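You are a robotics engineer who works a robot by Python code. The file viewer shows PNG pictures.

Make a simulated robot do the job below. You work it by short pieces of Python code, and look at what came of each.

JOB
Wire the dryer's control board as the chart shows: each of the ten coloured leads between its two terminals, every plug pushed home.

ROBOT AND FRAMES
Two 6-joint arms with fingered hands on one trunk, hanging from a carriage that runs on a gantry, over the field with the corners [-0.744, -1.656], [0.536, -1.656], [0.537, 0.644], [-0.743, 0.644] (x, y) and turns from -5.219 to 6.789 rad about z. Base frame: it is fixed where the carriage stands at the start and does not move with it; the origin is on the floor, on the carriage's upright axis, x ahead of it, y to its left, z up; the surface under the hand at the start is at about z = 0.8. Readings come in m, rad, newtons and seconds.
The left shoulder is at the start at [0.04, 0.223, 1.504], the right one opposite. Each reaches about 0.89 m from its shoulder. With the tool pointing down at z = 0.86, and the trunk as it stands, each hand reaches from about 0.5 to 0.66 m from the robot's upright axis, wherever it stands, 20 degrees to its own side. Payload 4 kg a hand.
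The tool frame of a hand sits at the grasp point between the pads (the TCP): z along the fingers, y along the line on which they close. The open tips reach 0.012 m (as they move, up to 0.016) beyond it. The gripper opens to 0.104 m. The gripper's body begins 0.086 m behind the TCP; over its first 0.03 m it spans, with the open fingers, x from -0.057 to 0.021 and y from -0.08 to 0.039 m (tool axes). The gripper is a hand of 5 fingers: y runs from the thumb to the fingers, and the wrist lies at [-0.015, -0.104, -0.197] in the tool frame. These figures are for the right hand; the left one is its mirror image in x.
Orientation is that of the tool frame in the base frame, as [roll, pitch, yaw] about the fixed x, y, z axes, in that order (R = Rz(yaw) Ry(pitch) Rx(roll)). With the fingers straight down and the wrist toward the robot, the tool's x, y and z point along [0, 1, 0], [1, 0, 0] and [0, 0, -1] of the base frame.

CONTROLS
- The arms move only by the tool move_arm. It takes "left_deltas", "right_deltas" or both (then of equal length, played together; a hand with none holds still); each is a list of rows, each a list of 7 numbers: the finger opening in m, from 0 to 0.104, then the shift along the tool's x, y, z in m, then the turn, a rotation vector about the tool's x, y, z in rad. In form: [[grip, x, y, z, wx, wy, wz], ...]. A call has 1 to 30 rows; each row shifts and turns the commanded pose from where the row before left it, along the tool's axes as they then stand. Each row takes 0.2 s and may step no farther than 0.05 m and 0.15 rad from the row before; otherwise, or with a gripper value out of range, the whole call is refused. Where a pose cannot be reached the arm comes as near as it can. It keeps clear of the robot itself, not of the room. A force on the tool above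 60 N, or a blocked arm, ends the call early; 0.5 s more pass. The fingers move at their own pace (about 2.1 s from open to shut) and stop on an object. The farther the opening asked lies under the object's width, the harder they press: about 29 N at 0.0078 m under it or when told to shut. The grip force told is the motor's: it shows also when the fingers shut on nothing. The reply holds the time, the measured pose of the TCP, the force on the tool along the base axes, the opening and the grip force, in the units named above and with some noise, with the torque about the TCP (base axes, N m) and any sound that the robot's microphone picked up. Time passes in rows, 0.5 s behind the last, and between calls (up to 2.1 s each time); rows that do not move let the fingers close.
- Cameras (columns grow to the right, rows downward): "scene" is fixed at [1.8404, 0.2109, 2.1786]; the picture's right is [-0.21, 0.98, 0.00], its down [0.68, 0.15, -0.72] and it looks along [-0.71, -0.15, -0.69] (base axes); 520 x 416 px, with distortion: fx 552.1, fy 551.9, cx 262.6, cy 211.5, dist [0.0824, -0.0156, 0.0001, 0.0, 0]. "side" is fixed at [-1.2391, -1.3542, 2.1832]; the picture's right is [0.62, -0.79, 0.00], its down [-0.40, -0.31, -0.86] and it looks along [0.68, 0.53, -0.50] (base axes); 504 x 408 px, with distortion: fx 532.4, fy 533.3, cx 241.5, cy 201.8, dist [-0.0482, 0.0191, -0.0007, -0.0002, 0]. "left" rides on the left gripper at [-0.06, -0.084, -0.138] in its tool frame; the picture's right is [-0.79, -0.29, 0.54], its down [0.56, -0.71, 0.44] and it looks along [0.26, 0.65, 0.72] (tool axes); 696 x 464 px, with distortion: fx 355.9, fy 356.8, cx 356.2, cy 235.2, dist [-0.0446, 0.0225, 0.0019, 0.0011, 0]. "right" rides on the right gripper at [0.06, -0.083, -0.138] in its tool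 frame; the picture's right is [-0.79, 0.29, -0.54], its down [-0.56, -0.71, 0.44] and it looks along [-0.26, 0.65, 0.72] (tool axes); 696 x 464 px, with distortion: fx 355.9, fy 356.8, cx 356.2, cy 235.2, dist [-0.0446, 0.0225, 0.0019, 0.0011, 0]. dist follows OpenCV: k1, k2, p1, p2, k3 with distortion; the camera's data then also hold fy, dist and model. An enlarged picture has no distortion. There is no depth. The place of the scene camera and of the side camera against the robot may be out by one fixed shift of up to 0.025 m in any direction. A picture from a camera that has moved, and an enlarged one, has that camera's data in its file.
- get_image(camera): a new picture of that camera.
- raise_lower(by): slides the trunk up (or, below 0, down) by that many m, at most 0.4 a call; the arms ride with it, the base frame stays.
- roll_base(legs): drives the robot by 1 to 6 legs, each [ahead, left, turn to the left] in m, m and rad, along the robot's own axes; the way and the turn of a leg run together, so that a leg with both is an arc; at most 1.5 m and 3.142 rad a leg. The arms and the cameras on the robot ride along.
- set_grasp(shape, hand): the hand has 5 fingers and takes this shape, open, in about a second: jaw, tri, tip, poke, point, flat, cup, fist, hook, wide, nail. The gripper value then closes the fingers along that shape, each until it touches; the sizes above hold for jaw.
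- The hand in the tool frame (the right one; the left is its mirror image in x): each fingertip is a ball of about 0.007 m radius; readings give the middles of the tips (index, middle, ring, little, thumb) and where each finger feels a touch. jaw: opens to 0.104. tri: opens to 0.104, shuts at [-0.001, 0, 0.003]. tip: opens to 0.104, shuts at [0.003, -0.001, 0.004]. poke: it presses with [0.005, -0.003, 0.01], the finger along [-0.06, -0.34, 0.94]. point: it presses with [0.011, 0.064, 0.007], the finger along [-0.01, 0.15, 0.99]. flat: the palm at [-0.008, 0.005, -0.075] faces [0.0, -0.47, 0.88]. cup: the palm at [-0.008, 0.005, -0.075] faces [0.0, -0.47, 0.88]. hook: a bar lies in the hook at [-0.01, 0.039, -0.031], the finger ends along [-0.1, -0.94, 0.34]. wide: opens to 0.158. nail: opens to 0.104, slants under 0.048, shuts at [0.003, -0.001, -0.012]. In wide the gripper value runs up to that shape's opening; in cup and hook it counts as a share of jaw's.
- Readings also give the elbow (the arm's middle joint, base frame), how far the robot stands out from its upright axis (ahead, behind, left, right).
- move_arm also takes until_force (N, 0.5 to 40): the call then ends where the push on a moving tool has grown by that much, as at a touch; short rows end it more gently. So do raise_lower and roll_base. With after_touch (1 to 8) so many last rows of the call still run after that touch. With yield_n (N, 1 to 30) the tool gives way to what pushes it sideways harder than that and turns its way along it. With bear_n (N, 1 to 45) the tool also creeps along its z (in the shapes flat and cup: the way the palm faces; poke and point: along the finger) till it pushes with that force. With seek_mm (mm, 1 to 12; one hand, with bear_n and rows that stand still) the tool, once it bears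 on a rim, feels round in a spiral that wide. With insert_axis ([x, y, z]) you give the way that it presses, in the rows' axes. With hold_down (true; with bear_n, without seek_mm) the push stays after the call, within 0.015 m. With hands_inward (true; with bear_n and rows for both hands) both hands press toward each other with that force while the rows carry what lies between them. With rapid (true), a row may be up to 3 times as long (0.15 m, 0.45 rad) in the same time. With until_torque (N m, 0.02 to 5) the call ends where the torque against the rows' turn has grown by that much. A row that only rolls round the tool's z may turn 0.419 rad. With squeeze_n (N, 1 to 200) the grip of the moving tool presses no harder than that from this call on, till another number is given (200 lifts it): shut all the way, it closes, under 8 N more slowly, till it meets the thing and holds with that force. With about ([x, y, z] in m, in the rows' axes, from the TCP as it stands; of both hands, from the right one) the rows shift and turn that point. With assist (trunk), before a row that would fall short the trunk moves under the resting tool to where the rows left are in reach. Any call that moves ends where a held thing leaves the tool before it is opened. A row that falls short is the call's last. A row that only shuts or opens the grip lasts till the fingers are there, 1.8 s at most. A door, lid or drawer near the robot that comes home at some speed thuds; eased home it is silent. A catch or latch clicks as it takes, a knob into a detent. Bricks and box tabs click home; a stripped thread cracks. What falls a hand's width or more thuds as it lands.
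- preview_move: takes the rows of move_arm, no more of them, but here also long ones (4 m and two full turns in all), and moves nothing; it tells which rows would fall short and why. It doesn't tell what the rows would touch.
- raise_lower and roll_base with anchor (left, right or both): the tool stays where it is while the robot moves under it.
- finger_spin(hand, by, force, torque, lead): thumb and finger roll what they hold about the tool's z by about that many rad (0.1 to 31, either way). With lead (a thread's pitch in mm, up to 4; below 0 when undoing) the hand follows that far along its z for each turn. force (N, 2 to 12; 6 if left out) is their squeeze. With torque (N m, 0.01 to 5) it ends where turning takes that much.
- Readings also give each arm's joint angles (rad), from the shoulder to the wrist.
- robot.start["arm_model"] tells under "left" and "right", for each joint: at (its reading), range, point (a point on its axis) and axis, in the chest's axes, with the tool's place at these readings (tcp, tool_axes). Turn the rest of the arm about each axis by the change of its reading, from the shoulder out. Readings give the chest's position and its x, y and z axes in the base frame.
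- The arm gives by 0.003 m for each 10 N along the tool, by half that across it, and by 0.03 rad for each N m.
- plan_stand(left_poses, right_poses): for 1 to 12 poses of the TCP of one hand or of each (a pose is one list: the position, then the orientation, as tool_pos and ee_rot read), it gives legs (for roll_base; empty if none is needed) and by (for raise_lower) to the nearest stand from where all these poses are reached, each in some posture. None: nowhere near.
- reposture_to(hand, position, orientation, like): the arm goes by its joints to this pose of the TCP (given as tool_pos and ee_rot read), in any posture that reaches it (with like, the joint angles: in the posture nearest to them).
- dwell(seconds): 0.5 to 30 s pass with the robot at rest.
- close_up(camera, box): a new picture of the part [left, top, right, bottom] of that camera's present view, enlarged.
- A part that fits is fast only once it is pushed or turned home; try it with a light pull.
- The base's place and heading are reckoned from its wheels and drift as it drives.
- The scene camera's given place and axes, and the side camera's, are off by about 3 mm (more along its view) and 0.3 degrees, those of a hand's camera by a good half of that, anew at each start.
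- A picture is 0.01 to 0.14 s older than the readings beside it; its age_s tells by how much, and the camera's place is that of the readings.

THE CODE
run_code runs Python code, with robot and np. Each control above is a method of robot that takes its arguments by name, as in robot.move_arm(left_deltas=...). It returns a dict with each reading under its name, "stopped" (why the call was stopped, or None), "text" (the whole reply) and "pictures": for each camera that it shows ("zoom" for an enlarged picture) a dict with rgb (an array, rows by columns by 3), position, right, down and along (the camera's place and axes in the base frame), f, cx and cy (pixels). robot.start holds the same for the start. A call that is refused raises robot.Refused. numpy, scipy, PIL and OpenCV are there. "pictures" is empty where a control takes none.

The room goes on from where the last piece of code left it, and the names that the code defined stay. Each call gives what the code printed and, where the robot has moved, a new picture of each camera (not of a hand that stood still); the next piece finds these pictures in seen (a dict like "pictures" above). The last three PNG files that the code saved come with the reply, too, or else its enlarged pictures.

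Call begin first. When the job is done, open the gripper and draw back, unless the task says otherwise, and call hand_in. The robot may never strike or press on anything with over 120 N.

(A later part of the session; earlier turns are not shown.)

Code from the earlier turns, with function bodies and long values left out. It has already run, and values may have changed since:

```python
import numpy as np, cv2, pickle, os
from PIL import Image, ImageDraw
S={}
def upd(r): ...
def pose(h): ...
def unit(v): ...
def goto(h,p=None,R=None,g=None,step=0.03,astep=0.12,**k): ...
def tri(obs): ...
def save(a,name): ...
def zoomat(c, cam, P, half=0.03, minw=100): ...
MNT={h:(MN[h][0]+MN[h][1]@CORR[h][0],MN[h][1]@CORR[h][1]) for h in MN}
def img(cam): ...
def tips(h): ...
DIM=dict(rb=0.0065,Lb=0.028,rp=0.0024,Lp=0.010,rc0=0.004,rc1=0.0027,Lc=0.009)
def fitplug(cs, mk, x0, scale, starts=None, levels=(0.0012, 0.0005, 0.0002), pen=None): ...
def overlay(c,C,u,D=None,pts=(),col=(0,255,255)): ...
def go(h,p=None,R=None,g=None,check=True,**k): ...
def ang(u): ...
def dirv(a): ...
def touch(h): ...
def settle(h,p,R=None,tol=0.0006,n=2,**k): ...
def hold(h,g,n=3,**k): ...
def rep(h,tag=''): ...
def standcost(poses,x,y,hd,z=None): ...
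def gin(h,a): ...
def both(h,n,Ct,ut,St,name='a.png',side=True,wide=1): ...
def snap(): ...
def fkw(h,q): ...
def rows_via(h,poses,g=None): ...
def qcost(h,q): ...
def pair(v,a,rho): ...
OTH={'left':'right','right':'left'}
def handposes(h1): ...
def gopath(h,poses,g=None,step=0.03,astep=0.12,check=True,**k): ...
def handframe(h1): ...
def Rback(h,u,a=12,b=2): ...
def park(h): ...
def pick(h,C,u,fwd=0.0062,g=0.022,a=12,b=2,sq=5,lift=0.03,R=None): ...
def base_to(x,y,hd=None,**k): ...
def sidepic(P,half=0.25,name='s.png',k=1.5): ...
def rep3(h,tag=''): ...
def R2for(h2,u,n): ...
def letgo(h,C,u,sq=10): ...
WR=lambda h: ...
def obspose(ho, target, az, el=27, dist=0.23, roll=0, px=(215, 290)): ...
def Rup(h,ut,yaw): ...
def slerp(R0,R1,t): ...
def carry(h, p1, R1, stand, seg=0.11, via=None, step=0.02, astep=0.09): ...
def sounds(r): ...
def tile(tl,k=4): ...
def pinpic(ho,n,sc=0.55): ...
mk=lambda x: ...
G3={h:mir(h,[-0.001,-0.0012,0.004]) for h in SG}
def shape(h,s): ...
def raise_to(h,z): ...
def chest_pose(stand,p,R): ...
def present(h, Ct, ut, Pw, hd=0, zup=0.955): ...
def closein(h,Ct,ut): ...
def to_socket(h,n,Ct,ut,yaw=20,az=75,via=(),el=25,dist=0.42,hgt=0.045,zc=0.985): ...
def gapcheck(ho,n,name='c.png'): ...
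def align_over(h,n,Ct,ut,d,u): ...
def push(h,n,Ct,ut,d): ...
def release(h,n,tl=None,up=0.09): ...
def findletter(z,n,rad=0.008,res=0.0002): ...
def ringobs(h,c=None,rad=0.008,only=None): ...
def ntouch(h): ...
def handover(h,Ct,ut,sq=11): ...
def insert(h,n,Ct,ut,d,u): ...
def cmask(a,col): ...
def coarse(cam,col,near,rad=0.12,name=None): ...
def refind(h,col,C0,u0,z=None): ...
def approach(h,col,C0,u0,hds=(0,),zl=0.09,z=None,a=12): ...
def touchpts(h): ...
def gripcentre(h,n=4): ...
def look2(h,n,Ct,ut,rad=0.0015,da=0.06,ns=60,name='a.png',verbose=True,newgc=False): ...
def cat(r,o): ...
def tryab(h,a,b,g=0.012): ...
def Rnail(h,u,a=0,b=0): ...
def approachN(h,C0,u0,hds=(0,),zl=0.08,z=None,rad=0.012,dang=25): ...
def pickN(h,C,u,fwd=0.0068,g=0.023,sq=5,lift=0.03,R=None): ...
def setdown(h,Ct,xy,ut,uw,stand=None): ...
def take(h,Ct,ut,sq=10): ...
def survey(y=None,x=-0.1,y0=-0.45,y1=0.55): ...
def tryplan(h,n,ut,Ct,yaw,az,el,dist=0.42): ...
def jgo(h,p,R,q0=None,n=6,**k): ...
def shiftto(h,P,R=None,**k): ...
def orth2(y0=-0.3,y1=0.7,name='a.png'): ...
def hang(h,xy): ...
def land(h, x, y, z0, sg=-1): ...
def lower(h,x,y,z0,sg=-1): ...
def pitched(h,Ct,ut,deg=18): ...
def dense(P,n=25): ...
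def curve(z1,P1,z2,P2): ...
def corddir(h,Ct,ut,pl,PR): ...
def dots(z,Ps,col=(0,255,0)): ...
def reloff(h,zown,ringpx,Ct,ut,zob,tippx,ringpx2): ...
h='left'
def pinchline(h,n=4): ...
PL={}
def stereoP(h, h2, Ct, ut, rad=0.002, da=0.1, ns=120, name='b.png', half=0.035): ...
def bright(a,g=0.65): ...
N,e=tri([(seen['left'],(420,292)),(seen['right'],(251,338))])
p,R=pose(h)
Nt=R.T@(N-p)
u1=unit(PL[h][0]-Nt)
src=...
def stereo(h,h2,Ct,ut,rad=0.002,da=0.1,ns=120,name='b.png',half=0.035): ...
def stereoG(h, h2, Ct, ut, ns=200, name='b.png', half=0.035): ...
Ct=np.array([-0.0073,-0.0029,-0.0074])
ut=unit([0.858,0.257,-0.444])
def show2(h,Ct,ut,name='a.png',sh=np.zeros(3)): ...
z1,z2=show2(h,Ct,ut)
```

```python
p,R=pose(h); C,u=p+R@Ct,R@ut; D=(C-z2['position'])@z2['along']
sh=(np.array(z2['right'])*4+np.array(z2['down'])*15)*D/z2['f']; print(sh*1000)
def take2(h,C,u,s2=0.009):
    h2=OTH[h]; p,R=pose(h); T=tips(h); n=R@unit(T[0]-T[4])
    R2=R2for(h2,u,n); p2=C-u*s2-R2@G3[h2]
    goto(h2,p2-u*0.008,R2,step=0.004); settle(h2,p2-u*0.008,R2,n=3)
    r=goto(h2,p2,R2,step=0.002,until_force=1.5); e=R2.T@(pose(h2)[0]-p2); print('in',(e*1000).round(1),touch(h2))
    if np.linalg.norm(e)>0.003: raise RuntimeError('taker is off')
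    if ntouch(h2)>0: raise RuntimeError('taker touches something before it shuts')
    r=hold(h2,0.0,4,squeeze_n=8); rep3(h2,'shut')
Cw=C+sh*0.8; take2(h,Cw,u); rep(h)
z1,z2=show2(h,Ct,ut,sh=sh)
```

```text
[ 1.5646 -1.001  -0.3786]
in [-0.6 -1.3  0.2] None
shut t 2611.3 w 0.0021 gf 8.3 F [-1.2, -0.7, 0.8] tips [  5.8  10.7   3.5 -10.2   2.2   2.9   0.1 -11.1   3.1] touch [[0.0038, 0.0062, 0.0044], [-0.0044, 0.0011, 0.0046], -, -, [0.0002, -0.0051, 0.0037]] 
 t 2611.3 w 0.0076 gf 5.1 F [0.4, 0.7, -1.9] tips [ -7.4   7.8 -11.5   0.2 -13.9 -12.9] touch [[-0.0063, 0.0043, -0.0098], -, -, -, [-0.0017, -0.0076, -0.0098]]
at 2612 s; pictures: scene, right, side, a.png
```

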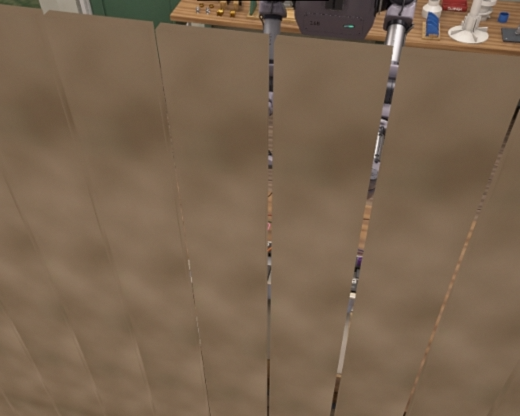

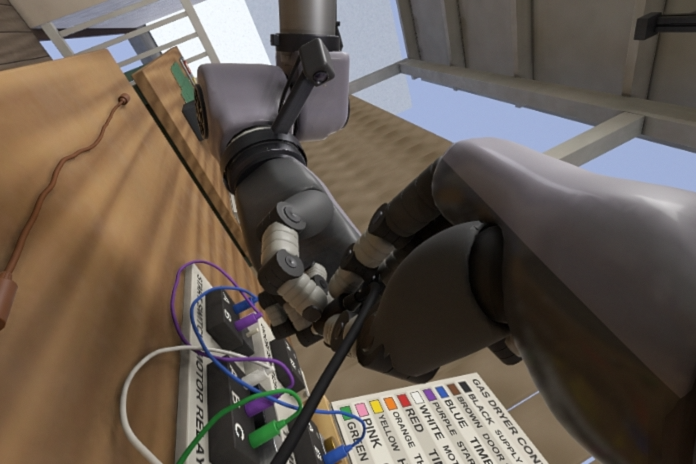

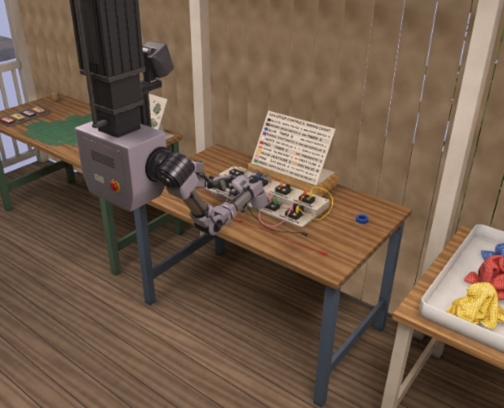

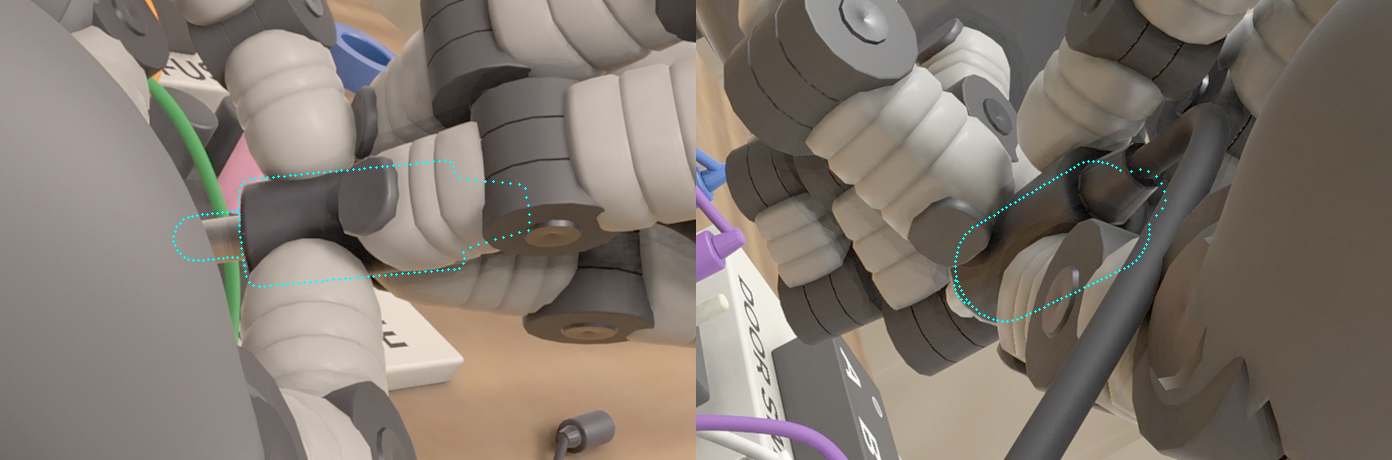

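```python
Ct,ut=letgo(h,Cw,u,sq=11); h='right'
```

```text
held t 2616.5 w 0.0019 gf 11.2 F [-0.7, -0.4, 0.5] tips [ 7.1 11.8  4.2 -9.3 -0.6  0.8 -1.3 -8.8  2.4] touch [[0.0051, 0.0078, 0.0041], [-0.0041, 0.0008, -0.0001], -, -, [0.0003, -0.0039, 0.0032]] 
stereoG G [1.2 2.4 2.4] Ct [ 0.3  1.9 11. ] ut [-0.086 -0.131  0.988] cam2 shift -0.3 score 0.32
at 2619 s; pictures: scene, left, side, b.png
```

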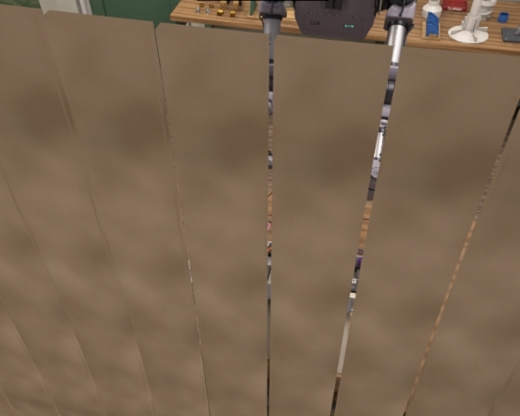

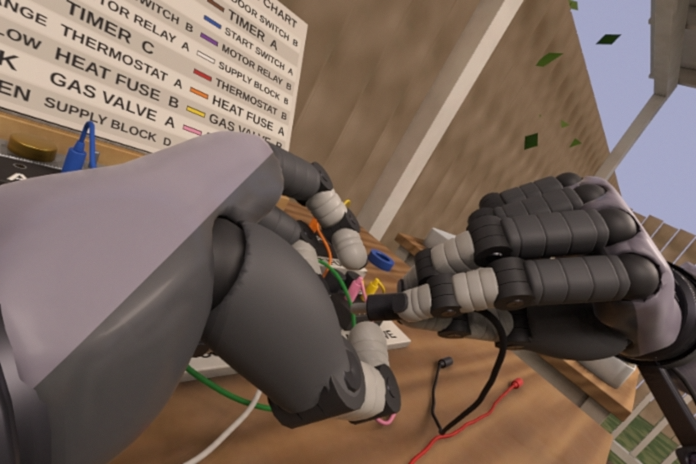

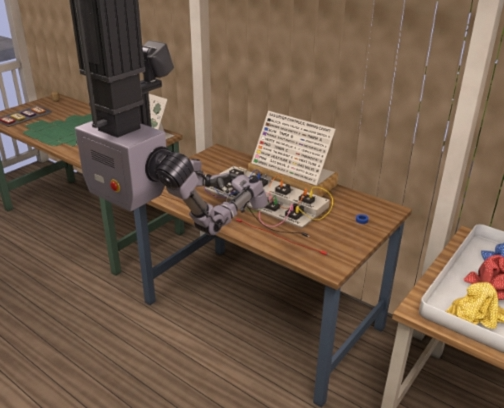

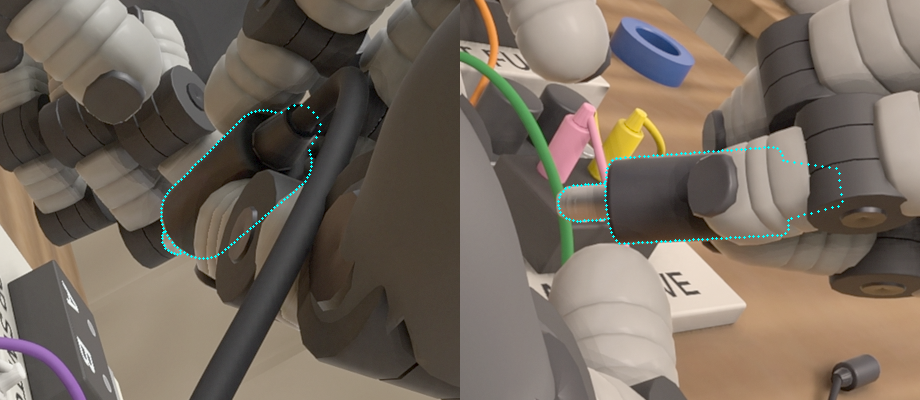

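```python
for i in range(4):
    upd(robot.dwell(seconds=2.5)); rep3(h)
```

```text
t 2621.5 w 0.0019 gf 11.2 F [0.1, 0.5, -0.5] tips [ 7.1 11.8  4.2 -9.3 -0.6  0.8 -1.3 -8.8  2.4] touch [[0.0047, 0.0083, 0.0044], [-0.0052, 0.0013, -0.0006], -, -, [0.0006, -0.0043, 0.0028]] 
 t 2624.0 w 0.0019 gf 11.1 F [-0.7, -0.3, 0.8] tips [ 7.1 11.8  4.2 -9.3 -0.6  0.8 -1.3 -8.8  2.4] touch [[0.0057, 0.0073, 0.0044], [-0.0053, 0.0005, 0.0005], -, -, [-0.0005, -0.0038, 0.0027]] 
 t 2626.5 w 0.0019 gf 11.4 F [-0.2, 0.0, 0.0] tips [ 7.1 11.8  4.2 -9.3 -0.6  0.8 -1.3 -8.8  2.4] touch [[0.0053, 0.0081, 0.0043], [-0.0057, 0.0008, -0.0002], -, -, [0.0002, -0.0036, 0.0032]] 
 t 2629.0 w 0.0019 gf 11.3 F [0.0, -0.7, 0.6] tips [ 7.1 11.8  4.2 -9.3 -0.6  0.8 -1.3 -8.8  2.4] touch [[0.0052, 0.0078, 0.0036], [-0.0055, 0.0004, 0.0], -, -, [-0.0005, -0.0038, 0.0028]]
at 2629 s; pictures: scene, side
```

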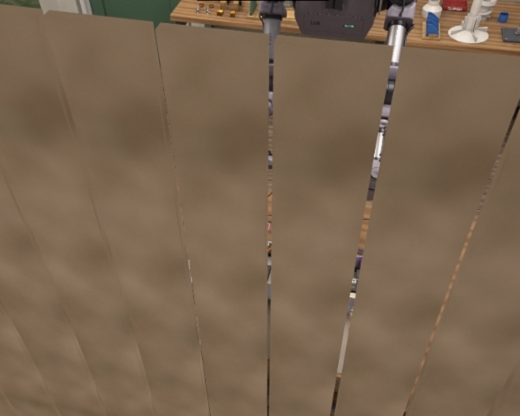

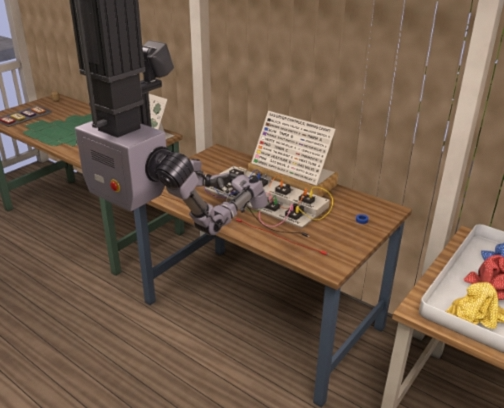

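```python
_save=save
def brighten(name,g=0.6): _save(bright(np.array(Image.open(name)),g),name)
Ct1,ut1=Ct.copy(),ut.copy()
Ct,ut,d,u=to_socket(h,'SupA',Ct,ut,yaw=12,az=72,el=30,via=[(0.56,0.03,0.99)],zc=0.975); print(ut); brighten('a.png')
```

```text
t 2645.4 w 0.0019 gf 11.0 F [0.6, -0.4, 0.0] tips [ 7.1 11.9  5.2 -9.3 -0.6  0.8 -1.3 -8.8  2.4] touch [[0.0046, 0.009, 0.0036], [-0.0051, 0.0015, -0.0006], -, -, [0.0004, -0.0033, 0.0032]] 
locate 13 OFF mm/mrad [-0.3639  0.3802  0.0356 -0.1335] rms 0.09
grip centre [1.  3.4 2.4]
look 10 13 axis [ 0.015 -0.038] tip->socket [ -1.6   3.2 -44.5] Ct [-0.1  2.2 11.4] score 0.30 pen 0.000
[-0.123  -0.1247  0.9845]
at 2647 s; pictures: scene, right, left, side, a.png
```

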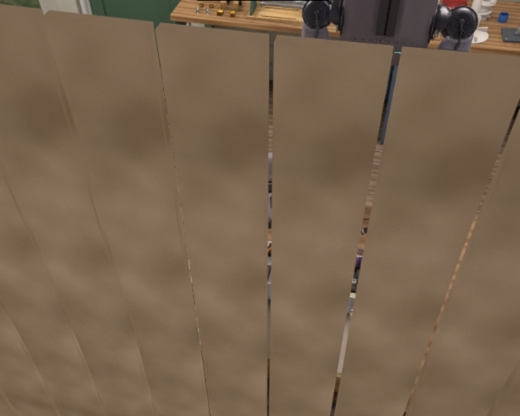

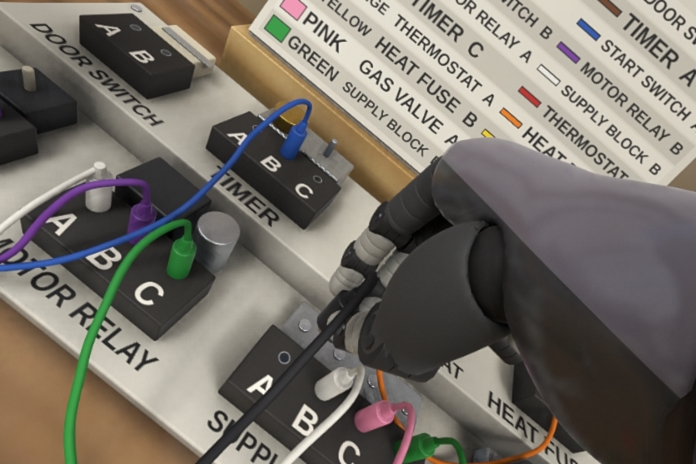

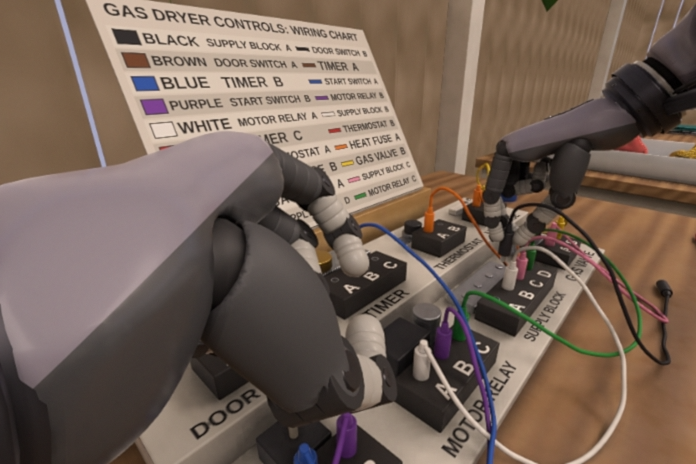

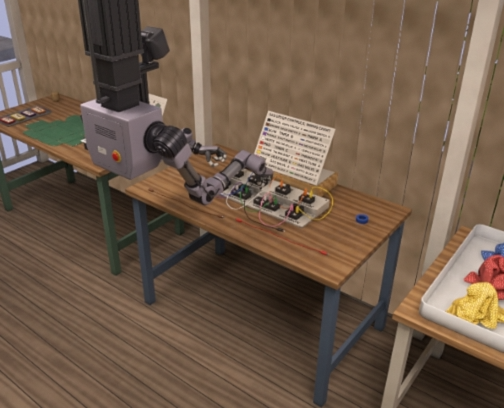

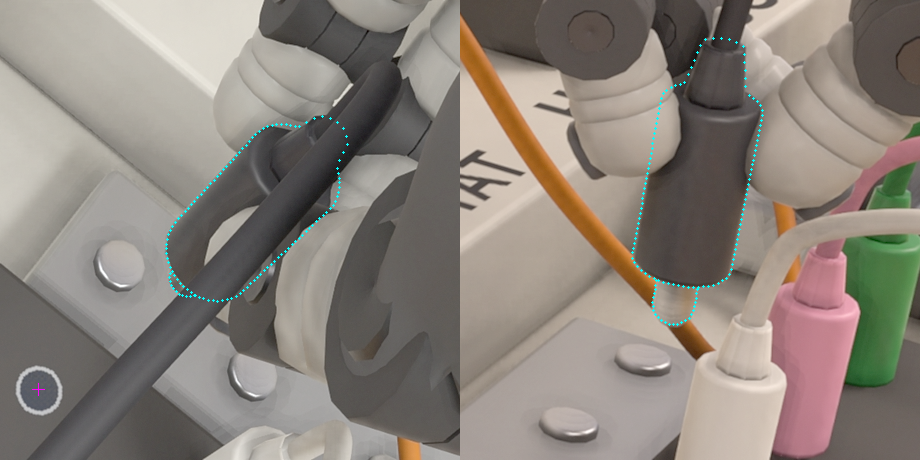

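```python
Ct,ut,d,u=align_over(h,'SupA',Ct,ut,d,u); brighten('a.png',0.55); print(S[h+'_wrist_force'])
```

```text
look 10 13 axis [-0.008 -0.008] tip->socket [  0.9  -0.4 -20.4] Ct [-0.1  2.2 11.4] score 0.28 pen 0.000
look 9 13 axis [ 0.004 -0.014] tip->socket [-0.9  0.7 -7.4] Ct [-0.2  2.4 11.5] score 0.27 pen 0.000
look 7 12 axis [ 0.004 -0.02 ] tip->socket [ 0.7 -0.  -4.9] Ct [-0.3  2.3 11.3] score 0.26 pen 0.000
look 7 13 axis [ 0.001 -0.015] tip->socket [-0.5 -0.3 -3.9] Ct [-0.2  2.3 11.2] score 0.26 pen 0.000
[0.0, 0.3, 0.1]
at 2650 s; pictures: scene, right, side, a.png
```

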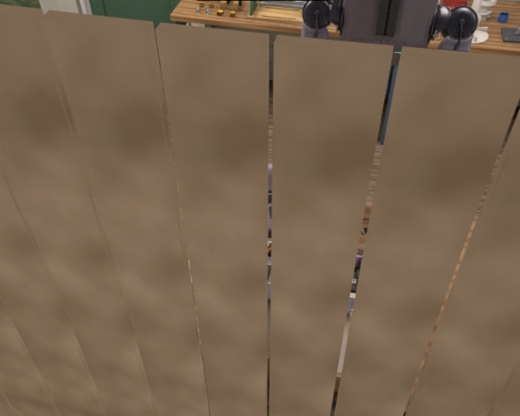

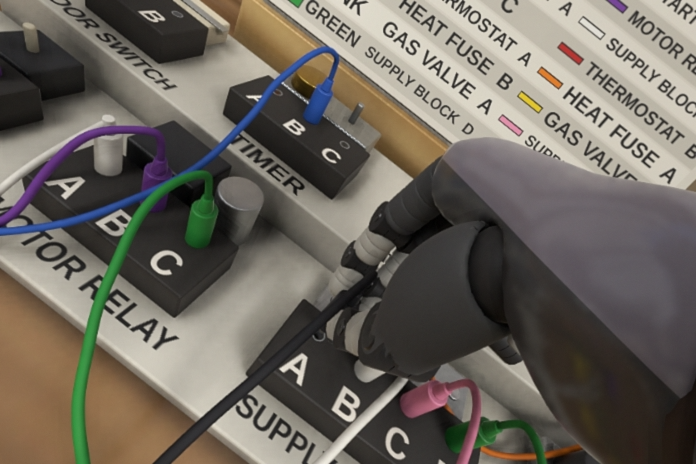

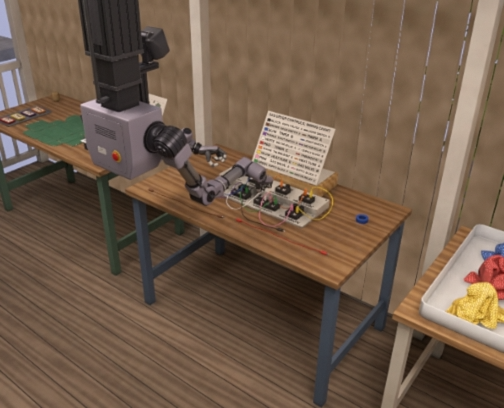

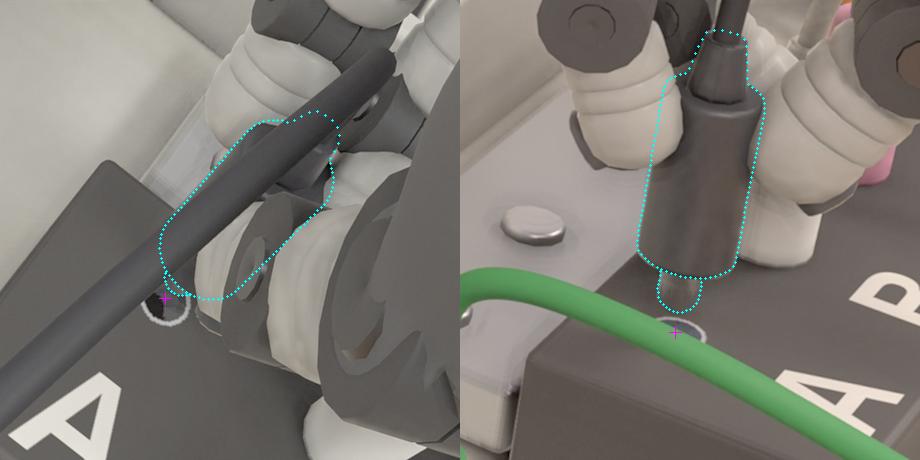

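```python
Ct,ut,tl=push(h,'SupA',Ct,ut,np.array([-0.0015,-0.0005,d[2]])); release(h,'SupA',tl); brighten('b.png',0.55); brighten('a.png',0.55)
```

```text
look 8 12 axis [-0.018 -0.024] tip->socket [ 0.4 -0.1  2. ] Ct [ 0.1  2.  10.8] score 0.23 pen 0.001
   F [-0.18 -0.3   3.55]
look 8 13 axis [-0.037 -0.045] tip->socket [-0.3  0.4  4.6] Ct [ 0.   2.4 10.3] score 0.24 pen 0.002
   F [-1.23  0.03  8.66]
Fz 1.2 2.3 3.5 3.8 4.8 5.2 5.7 7.5 8.7 9.1 10.0 10.9 12.4 9.8 SNAP F [-0.5   0.5   9.85]
seated at [-2.26  0.18 13.27]
eased [1.12 0.46 2.52]
gap -0.6 mm, lean -0.1 deg, score 0.26, rings 13
at 2676 s; pictures: scene, right, side, b.png, a.png
```

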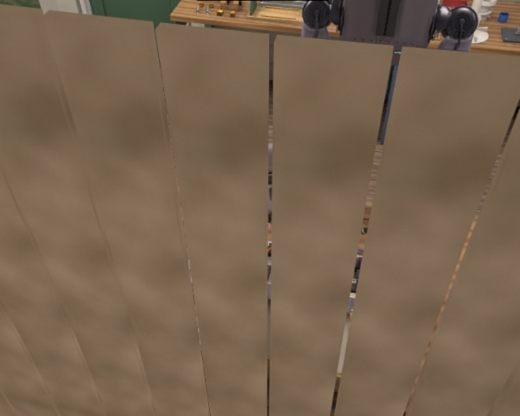

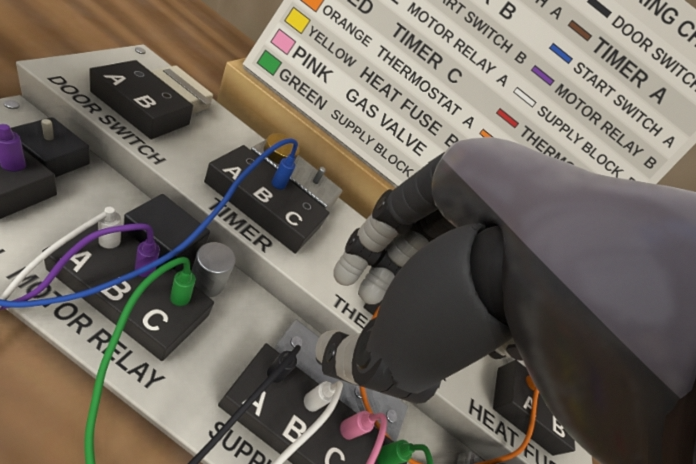

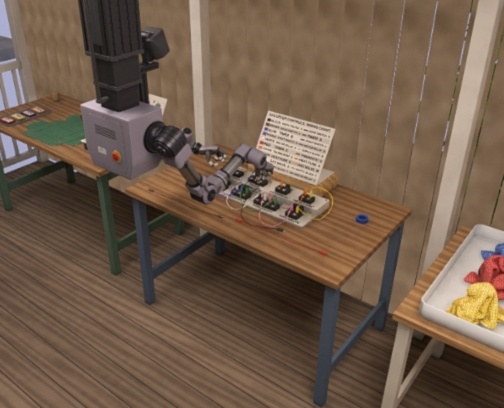

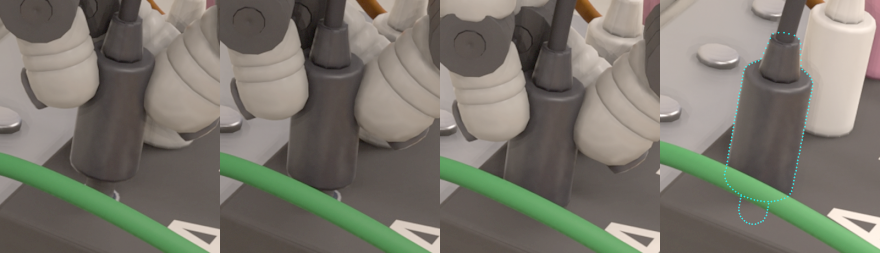

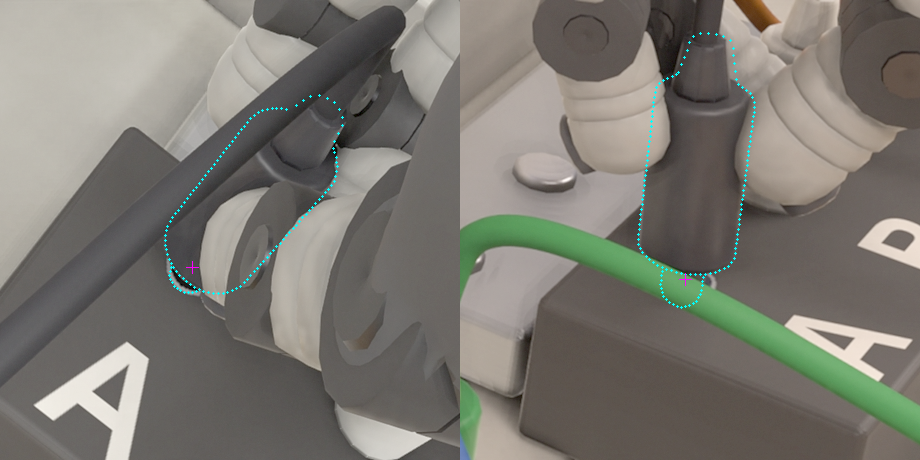

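```python
survey(-0.12,-0.08,y0=-0.6,y1=0.4)
```

```text
at 2687 s; pictures: scene, right, left, side, a.png
```

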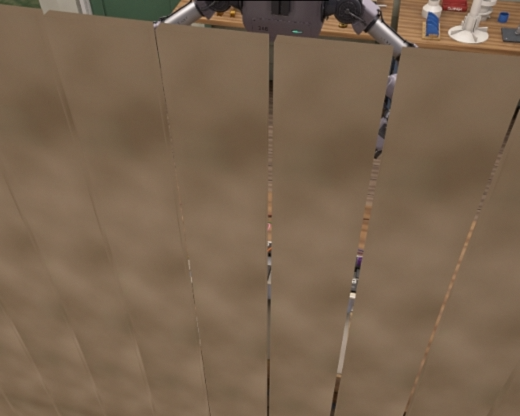

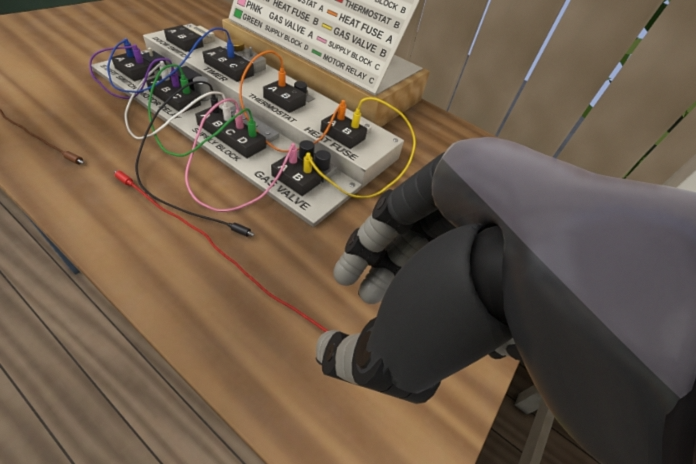

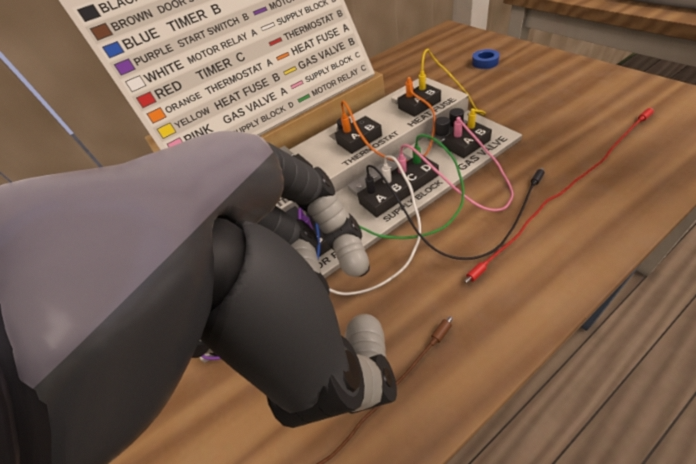

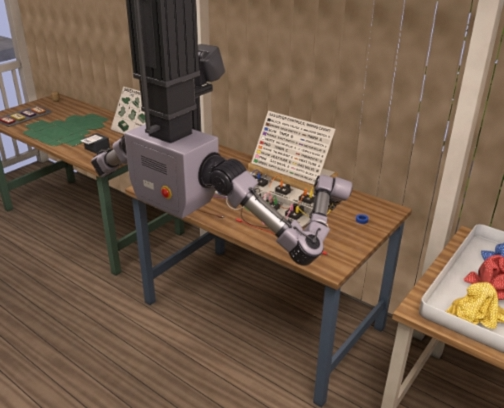

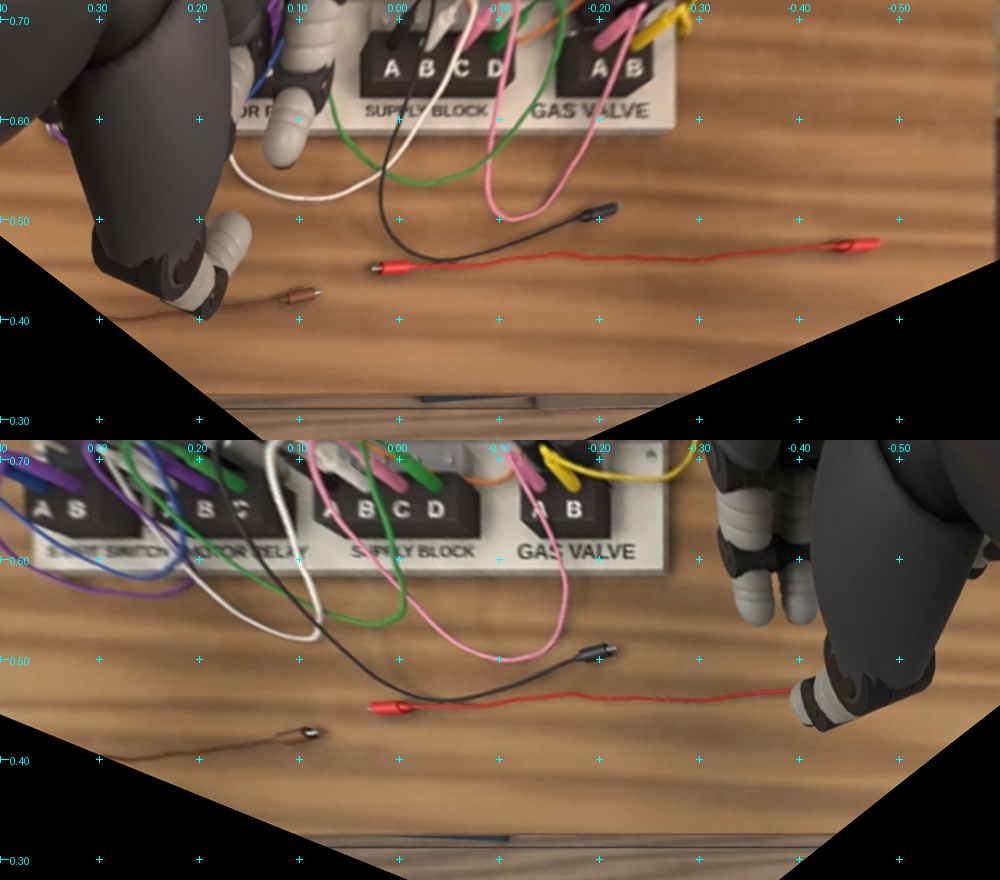

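```python
h='right'
C,u,s=approachN(h,(0.508,-0.199),dirv(-76))
assert s>0.25 and np.hypot(C[0]-0.508,C[1]+0.199)<0.007 and abs(ang(u)+76)<8
Ct,ut=pickN(h,C,u,fwd=0.006)
p,R=pose(h); go(h,[p[0]-0.03,p[1]+0.03,0.94],R,step=0.012)
Ct,ut=present(h,Ct,ut,(0.41,0.07))
```

```text
stand [-0.04  0.17  0.  ]
plug [ 0.5071 -0.1972  0.806 ] ang -74.2 score 0.32
down: off [0.3 0.6 1.3] touch [[0.0099, 0.0149, -0.0051], -, -, -, -] stop True
shut t 2710.5 w 0.0086 gf 5.0 F [1.2, 0.7, 3.0] tips [  7.3   8.7 -12.   -0.1 -14.4 -14.2] touch [[0.0058, 0.0046, -0.011], -, -, -, [0.0025, -0.0088, -0.0102]] 
Ct [  9.3  -2.8 -11.5]
lift t 2712.0 w 0.0084 gf 5.1 F [-1.0, -0.2, 0.6] tips [  7.3   8.7 -12.   -0.1 -14.  -12.8] touch [[0.0044, 0.0039, -0.0122], -, -, -, [0.002, -0.0078, -0.013]] 
presented t 2728.1 w 0.0083 gf 5.3 F [-0.1, 0.5, 0.5] tips [  7.3   8.7 -12.    0.7 -13.5 -13.3] touch [[0.0047, 0.0047, -0.0124], -, -, -, [0.0012, -0.0072, -0.0127]] 
stereoP Ct [  9.2  -3.7 -11.6] ut [-0.96   0.269 -0.071] cam2 shift -1.9 score 0.35
at 2734 s; pictures: scene, right, left, side, f.png, a.png
```

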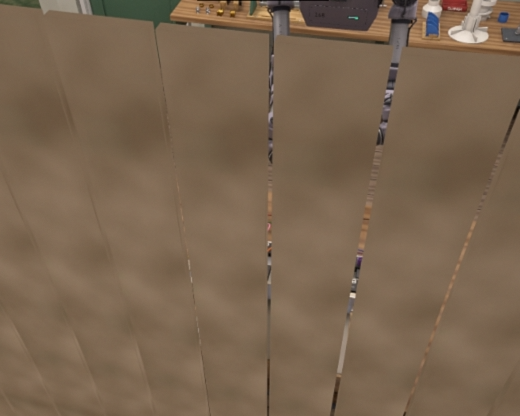

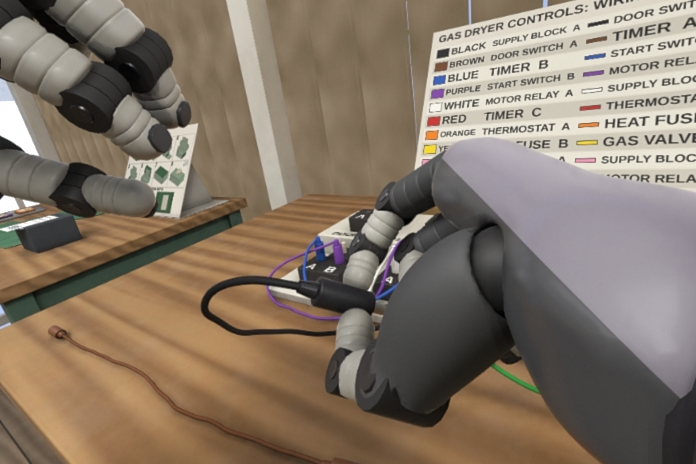

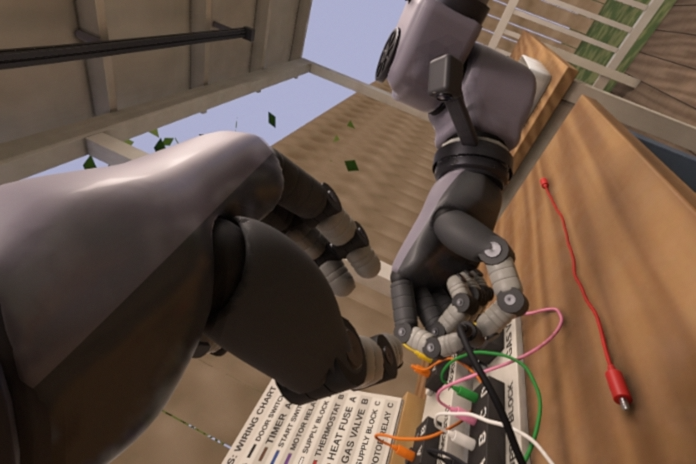

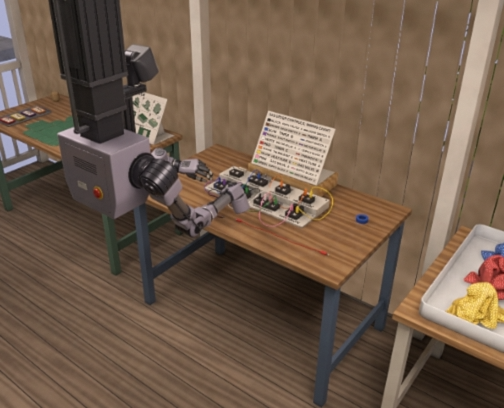

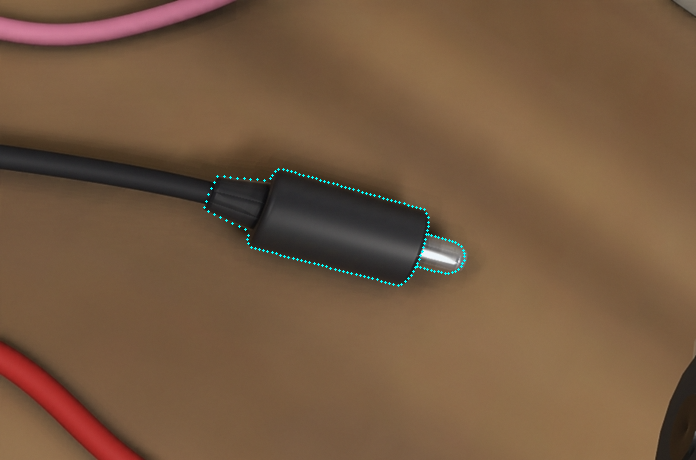

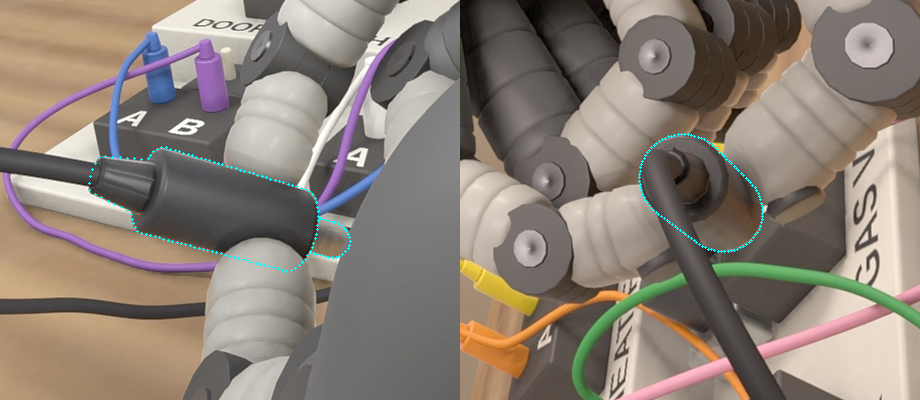

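```python
closein(h,Ct,ut)
Ct2,ut2,C2,u2=stereo(h,'left',Ct,ut,rad=0.001,da=0.05,ns=60,name='b.png')
z1,z2=show2(h,Ct,ut)
```

```text
stereoP Ct [  9.2  -4.  -11.3] ut [-0.951  0.292 -0.102] cam2 shift -1.1 score 0.31
at 2739 s; pictures: scene, left, side, b.png, a.png
```

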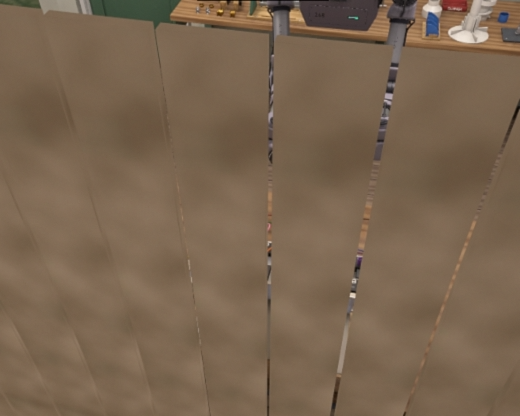

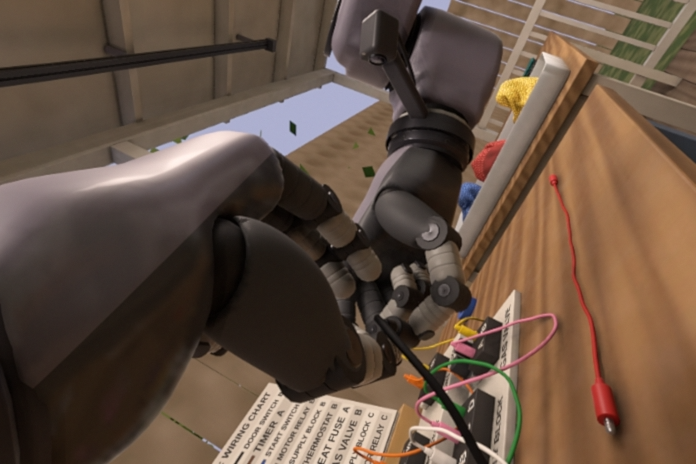

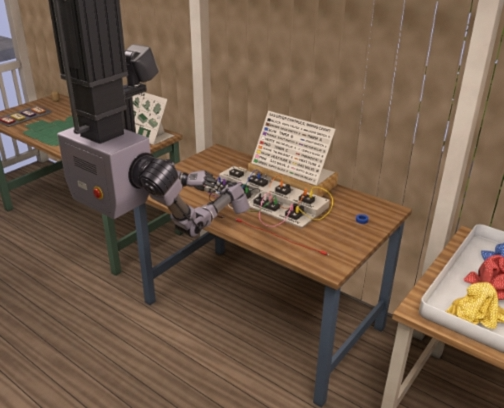

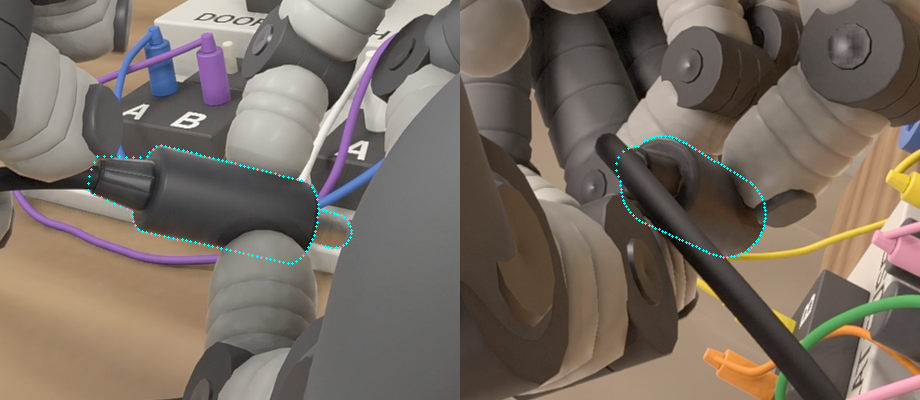

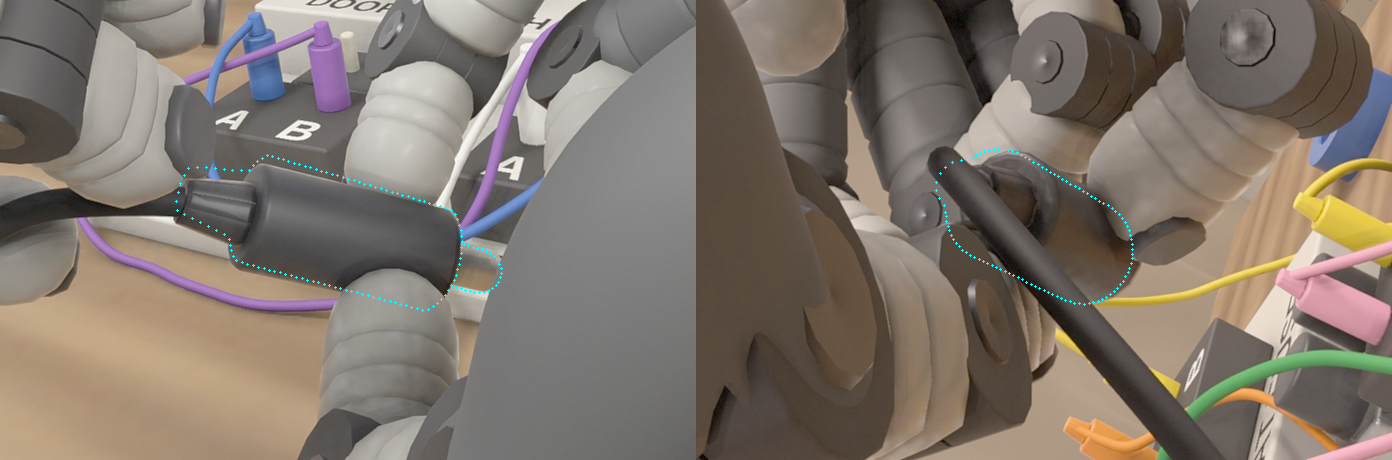

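```python
take2(h,C2,u2)
assert ntouch('left')==3
Ct,ut=letgo(h,C2,u2,sq=11); h='left'
```

```text
in [-0.4 -0.5  0.5] None
shut t 2746.2 w 0.0052 gf 5.1 F [0.4, 0.3, 0.4] tips [ -6.3   6.6   4.4  10.6   7.    3.9  -0.4 -13.8   3.6] touch [[-0.0024, 0.0034, 0.0043], [0.0066, 0.0027, 0.0044], -, -, [0.0009, -0.0087, 0.0035]] 
held t 2751.6 w 0.0033 gf 7.9 F [0.0, -0.3, -0.1] tips [ -7.1   6.1   4.8   9.9   6.7   4.1   0.2 -13.1   3.7] touch [[-0.002, 0.0028, 0.0036], [0.0069, 0.003, 0.0035], -, -, [-0.0004, -0.0082, 0.003]] 
stereoG G [ 2.3 -1.8  3.6] Ct [ 1.7 -1.2 12.6] ut [-0.01  -0.009  1.   ] cam2 shift -0.5 score 0.32
at 2754 s; pictures: scene, right, left, side, b.png
```

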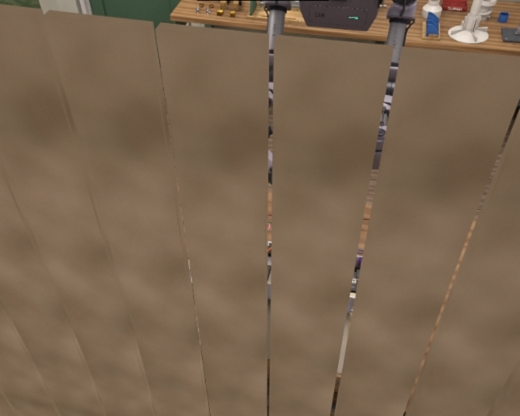

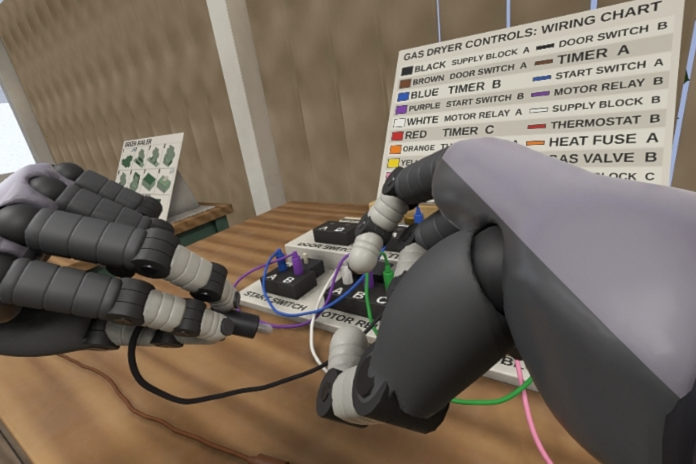

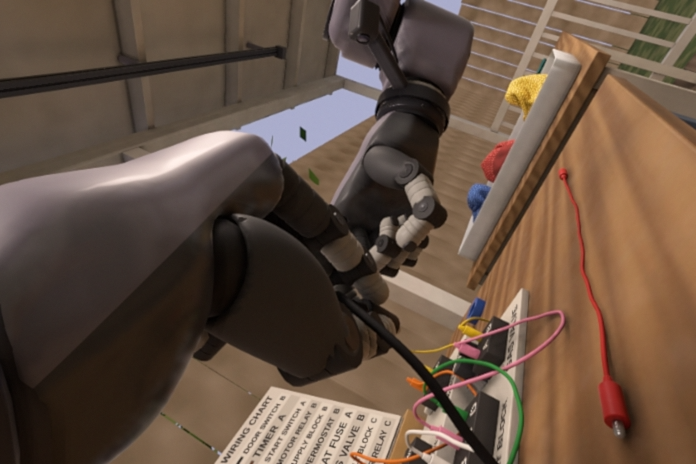

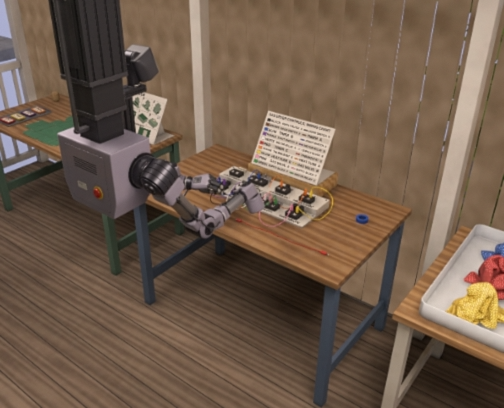

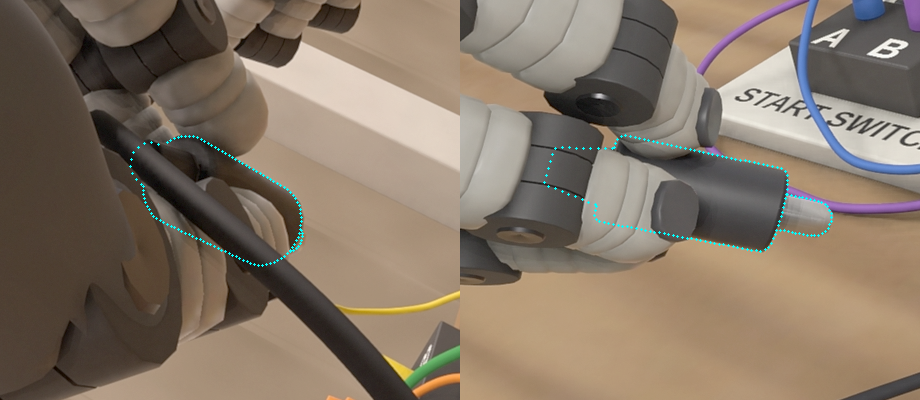

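```python
Ct,ut,d,u=to_socket(h,'DoorB',Ct,ut,yaw=20,az=68,el=28,via=[(0.55,0.19,1.0)],zc=1.0); brighten('a.png')
```

```text
t 2772.4 w 0.0001 gf 7.1 F [0.3, 0.2, -1.3] tips [ -6.5   5.6   4.6  10.5   5.5   4.4   0.2 -13.1   3.7] touch [[-0.0034, 0.0031, 0.0039], [0.007, 0.0031, 0.0051], -, -, [0.0012, -0.0073, 0.0034]] 
locate 9 OFF mm/mrad [ 0.1978 -0.2454 -1.6601 -0.3922] rms 0.12
grip centre [ 1.6 -1.5  4.2]
look 7 9 axis [-0.055 -0.033] tip->socket [  1.7  -2.2 -46.1] Ct [ 1.7 -1.5 12.8] score 0.27 pen 0.003
at 2774 s; pictures: scene, right, left, side, a.png
```

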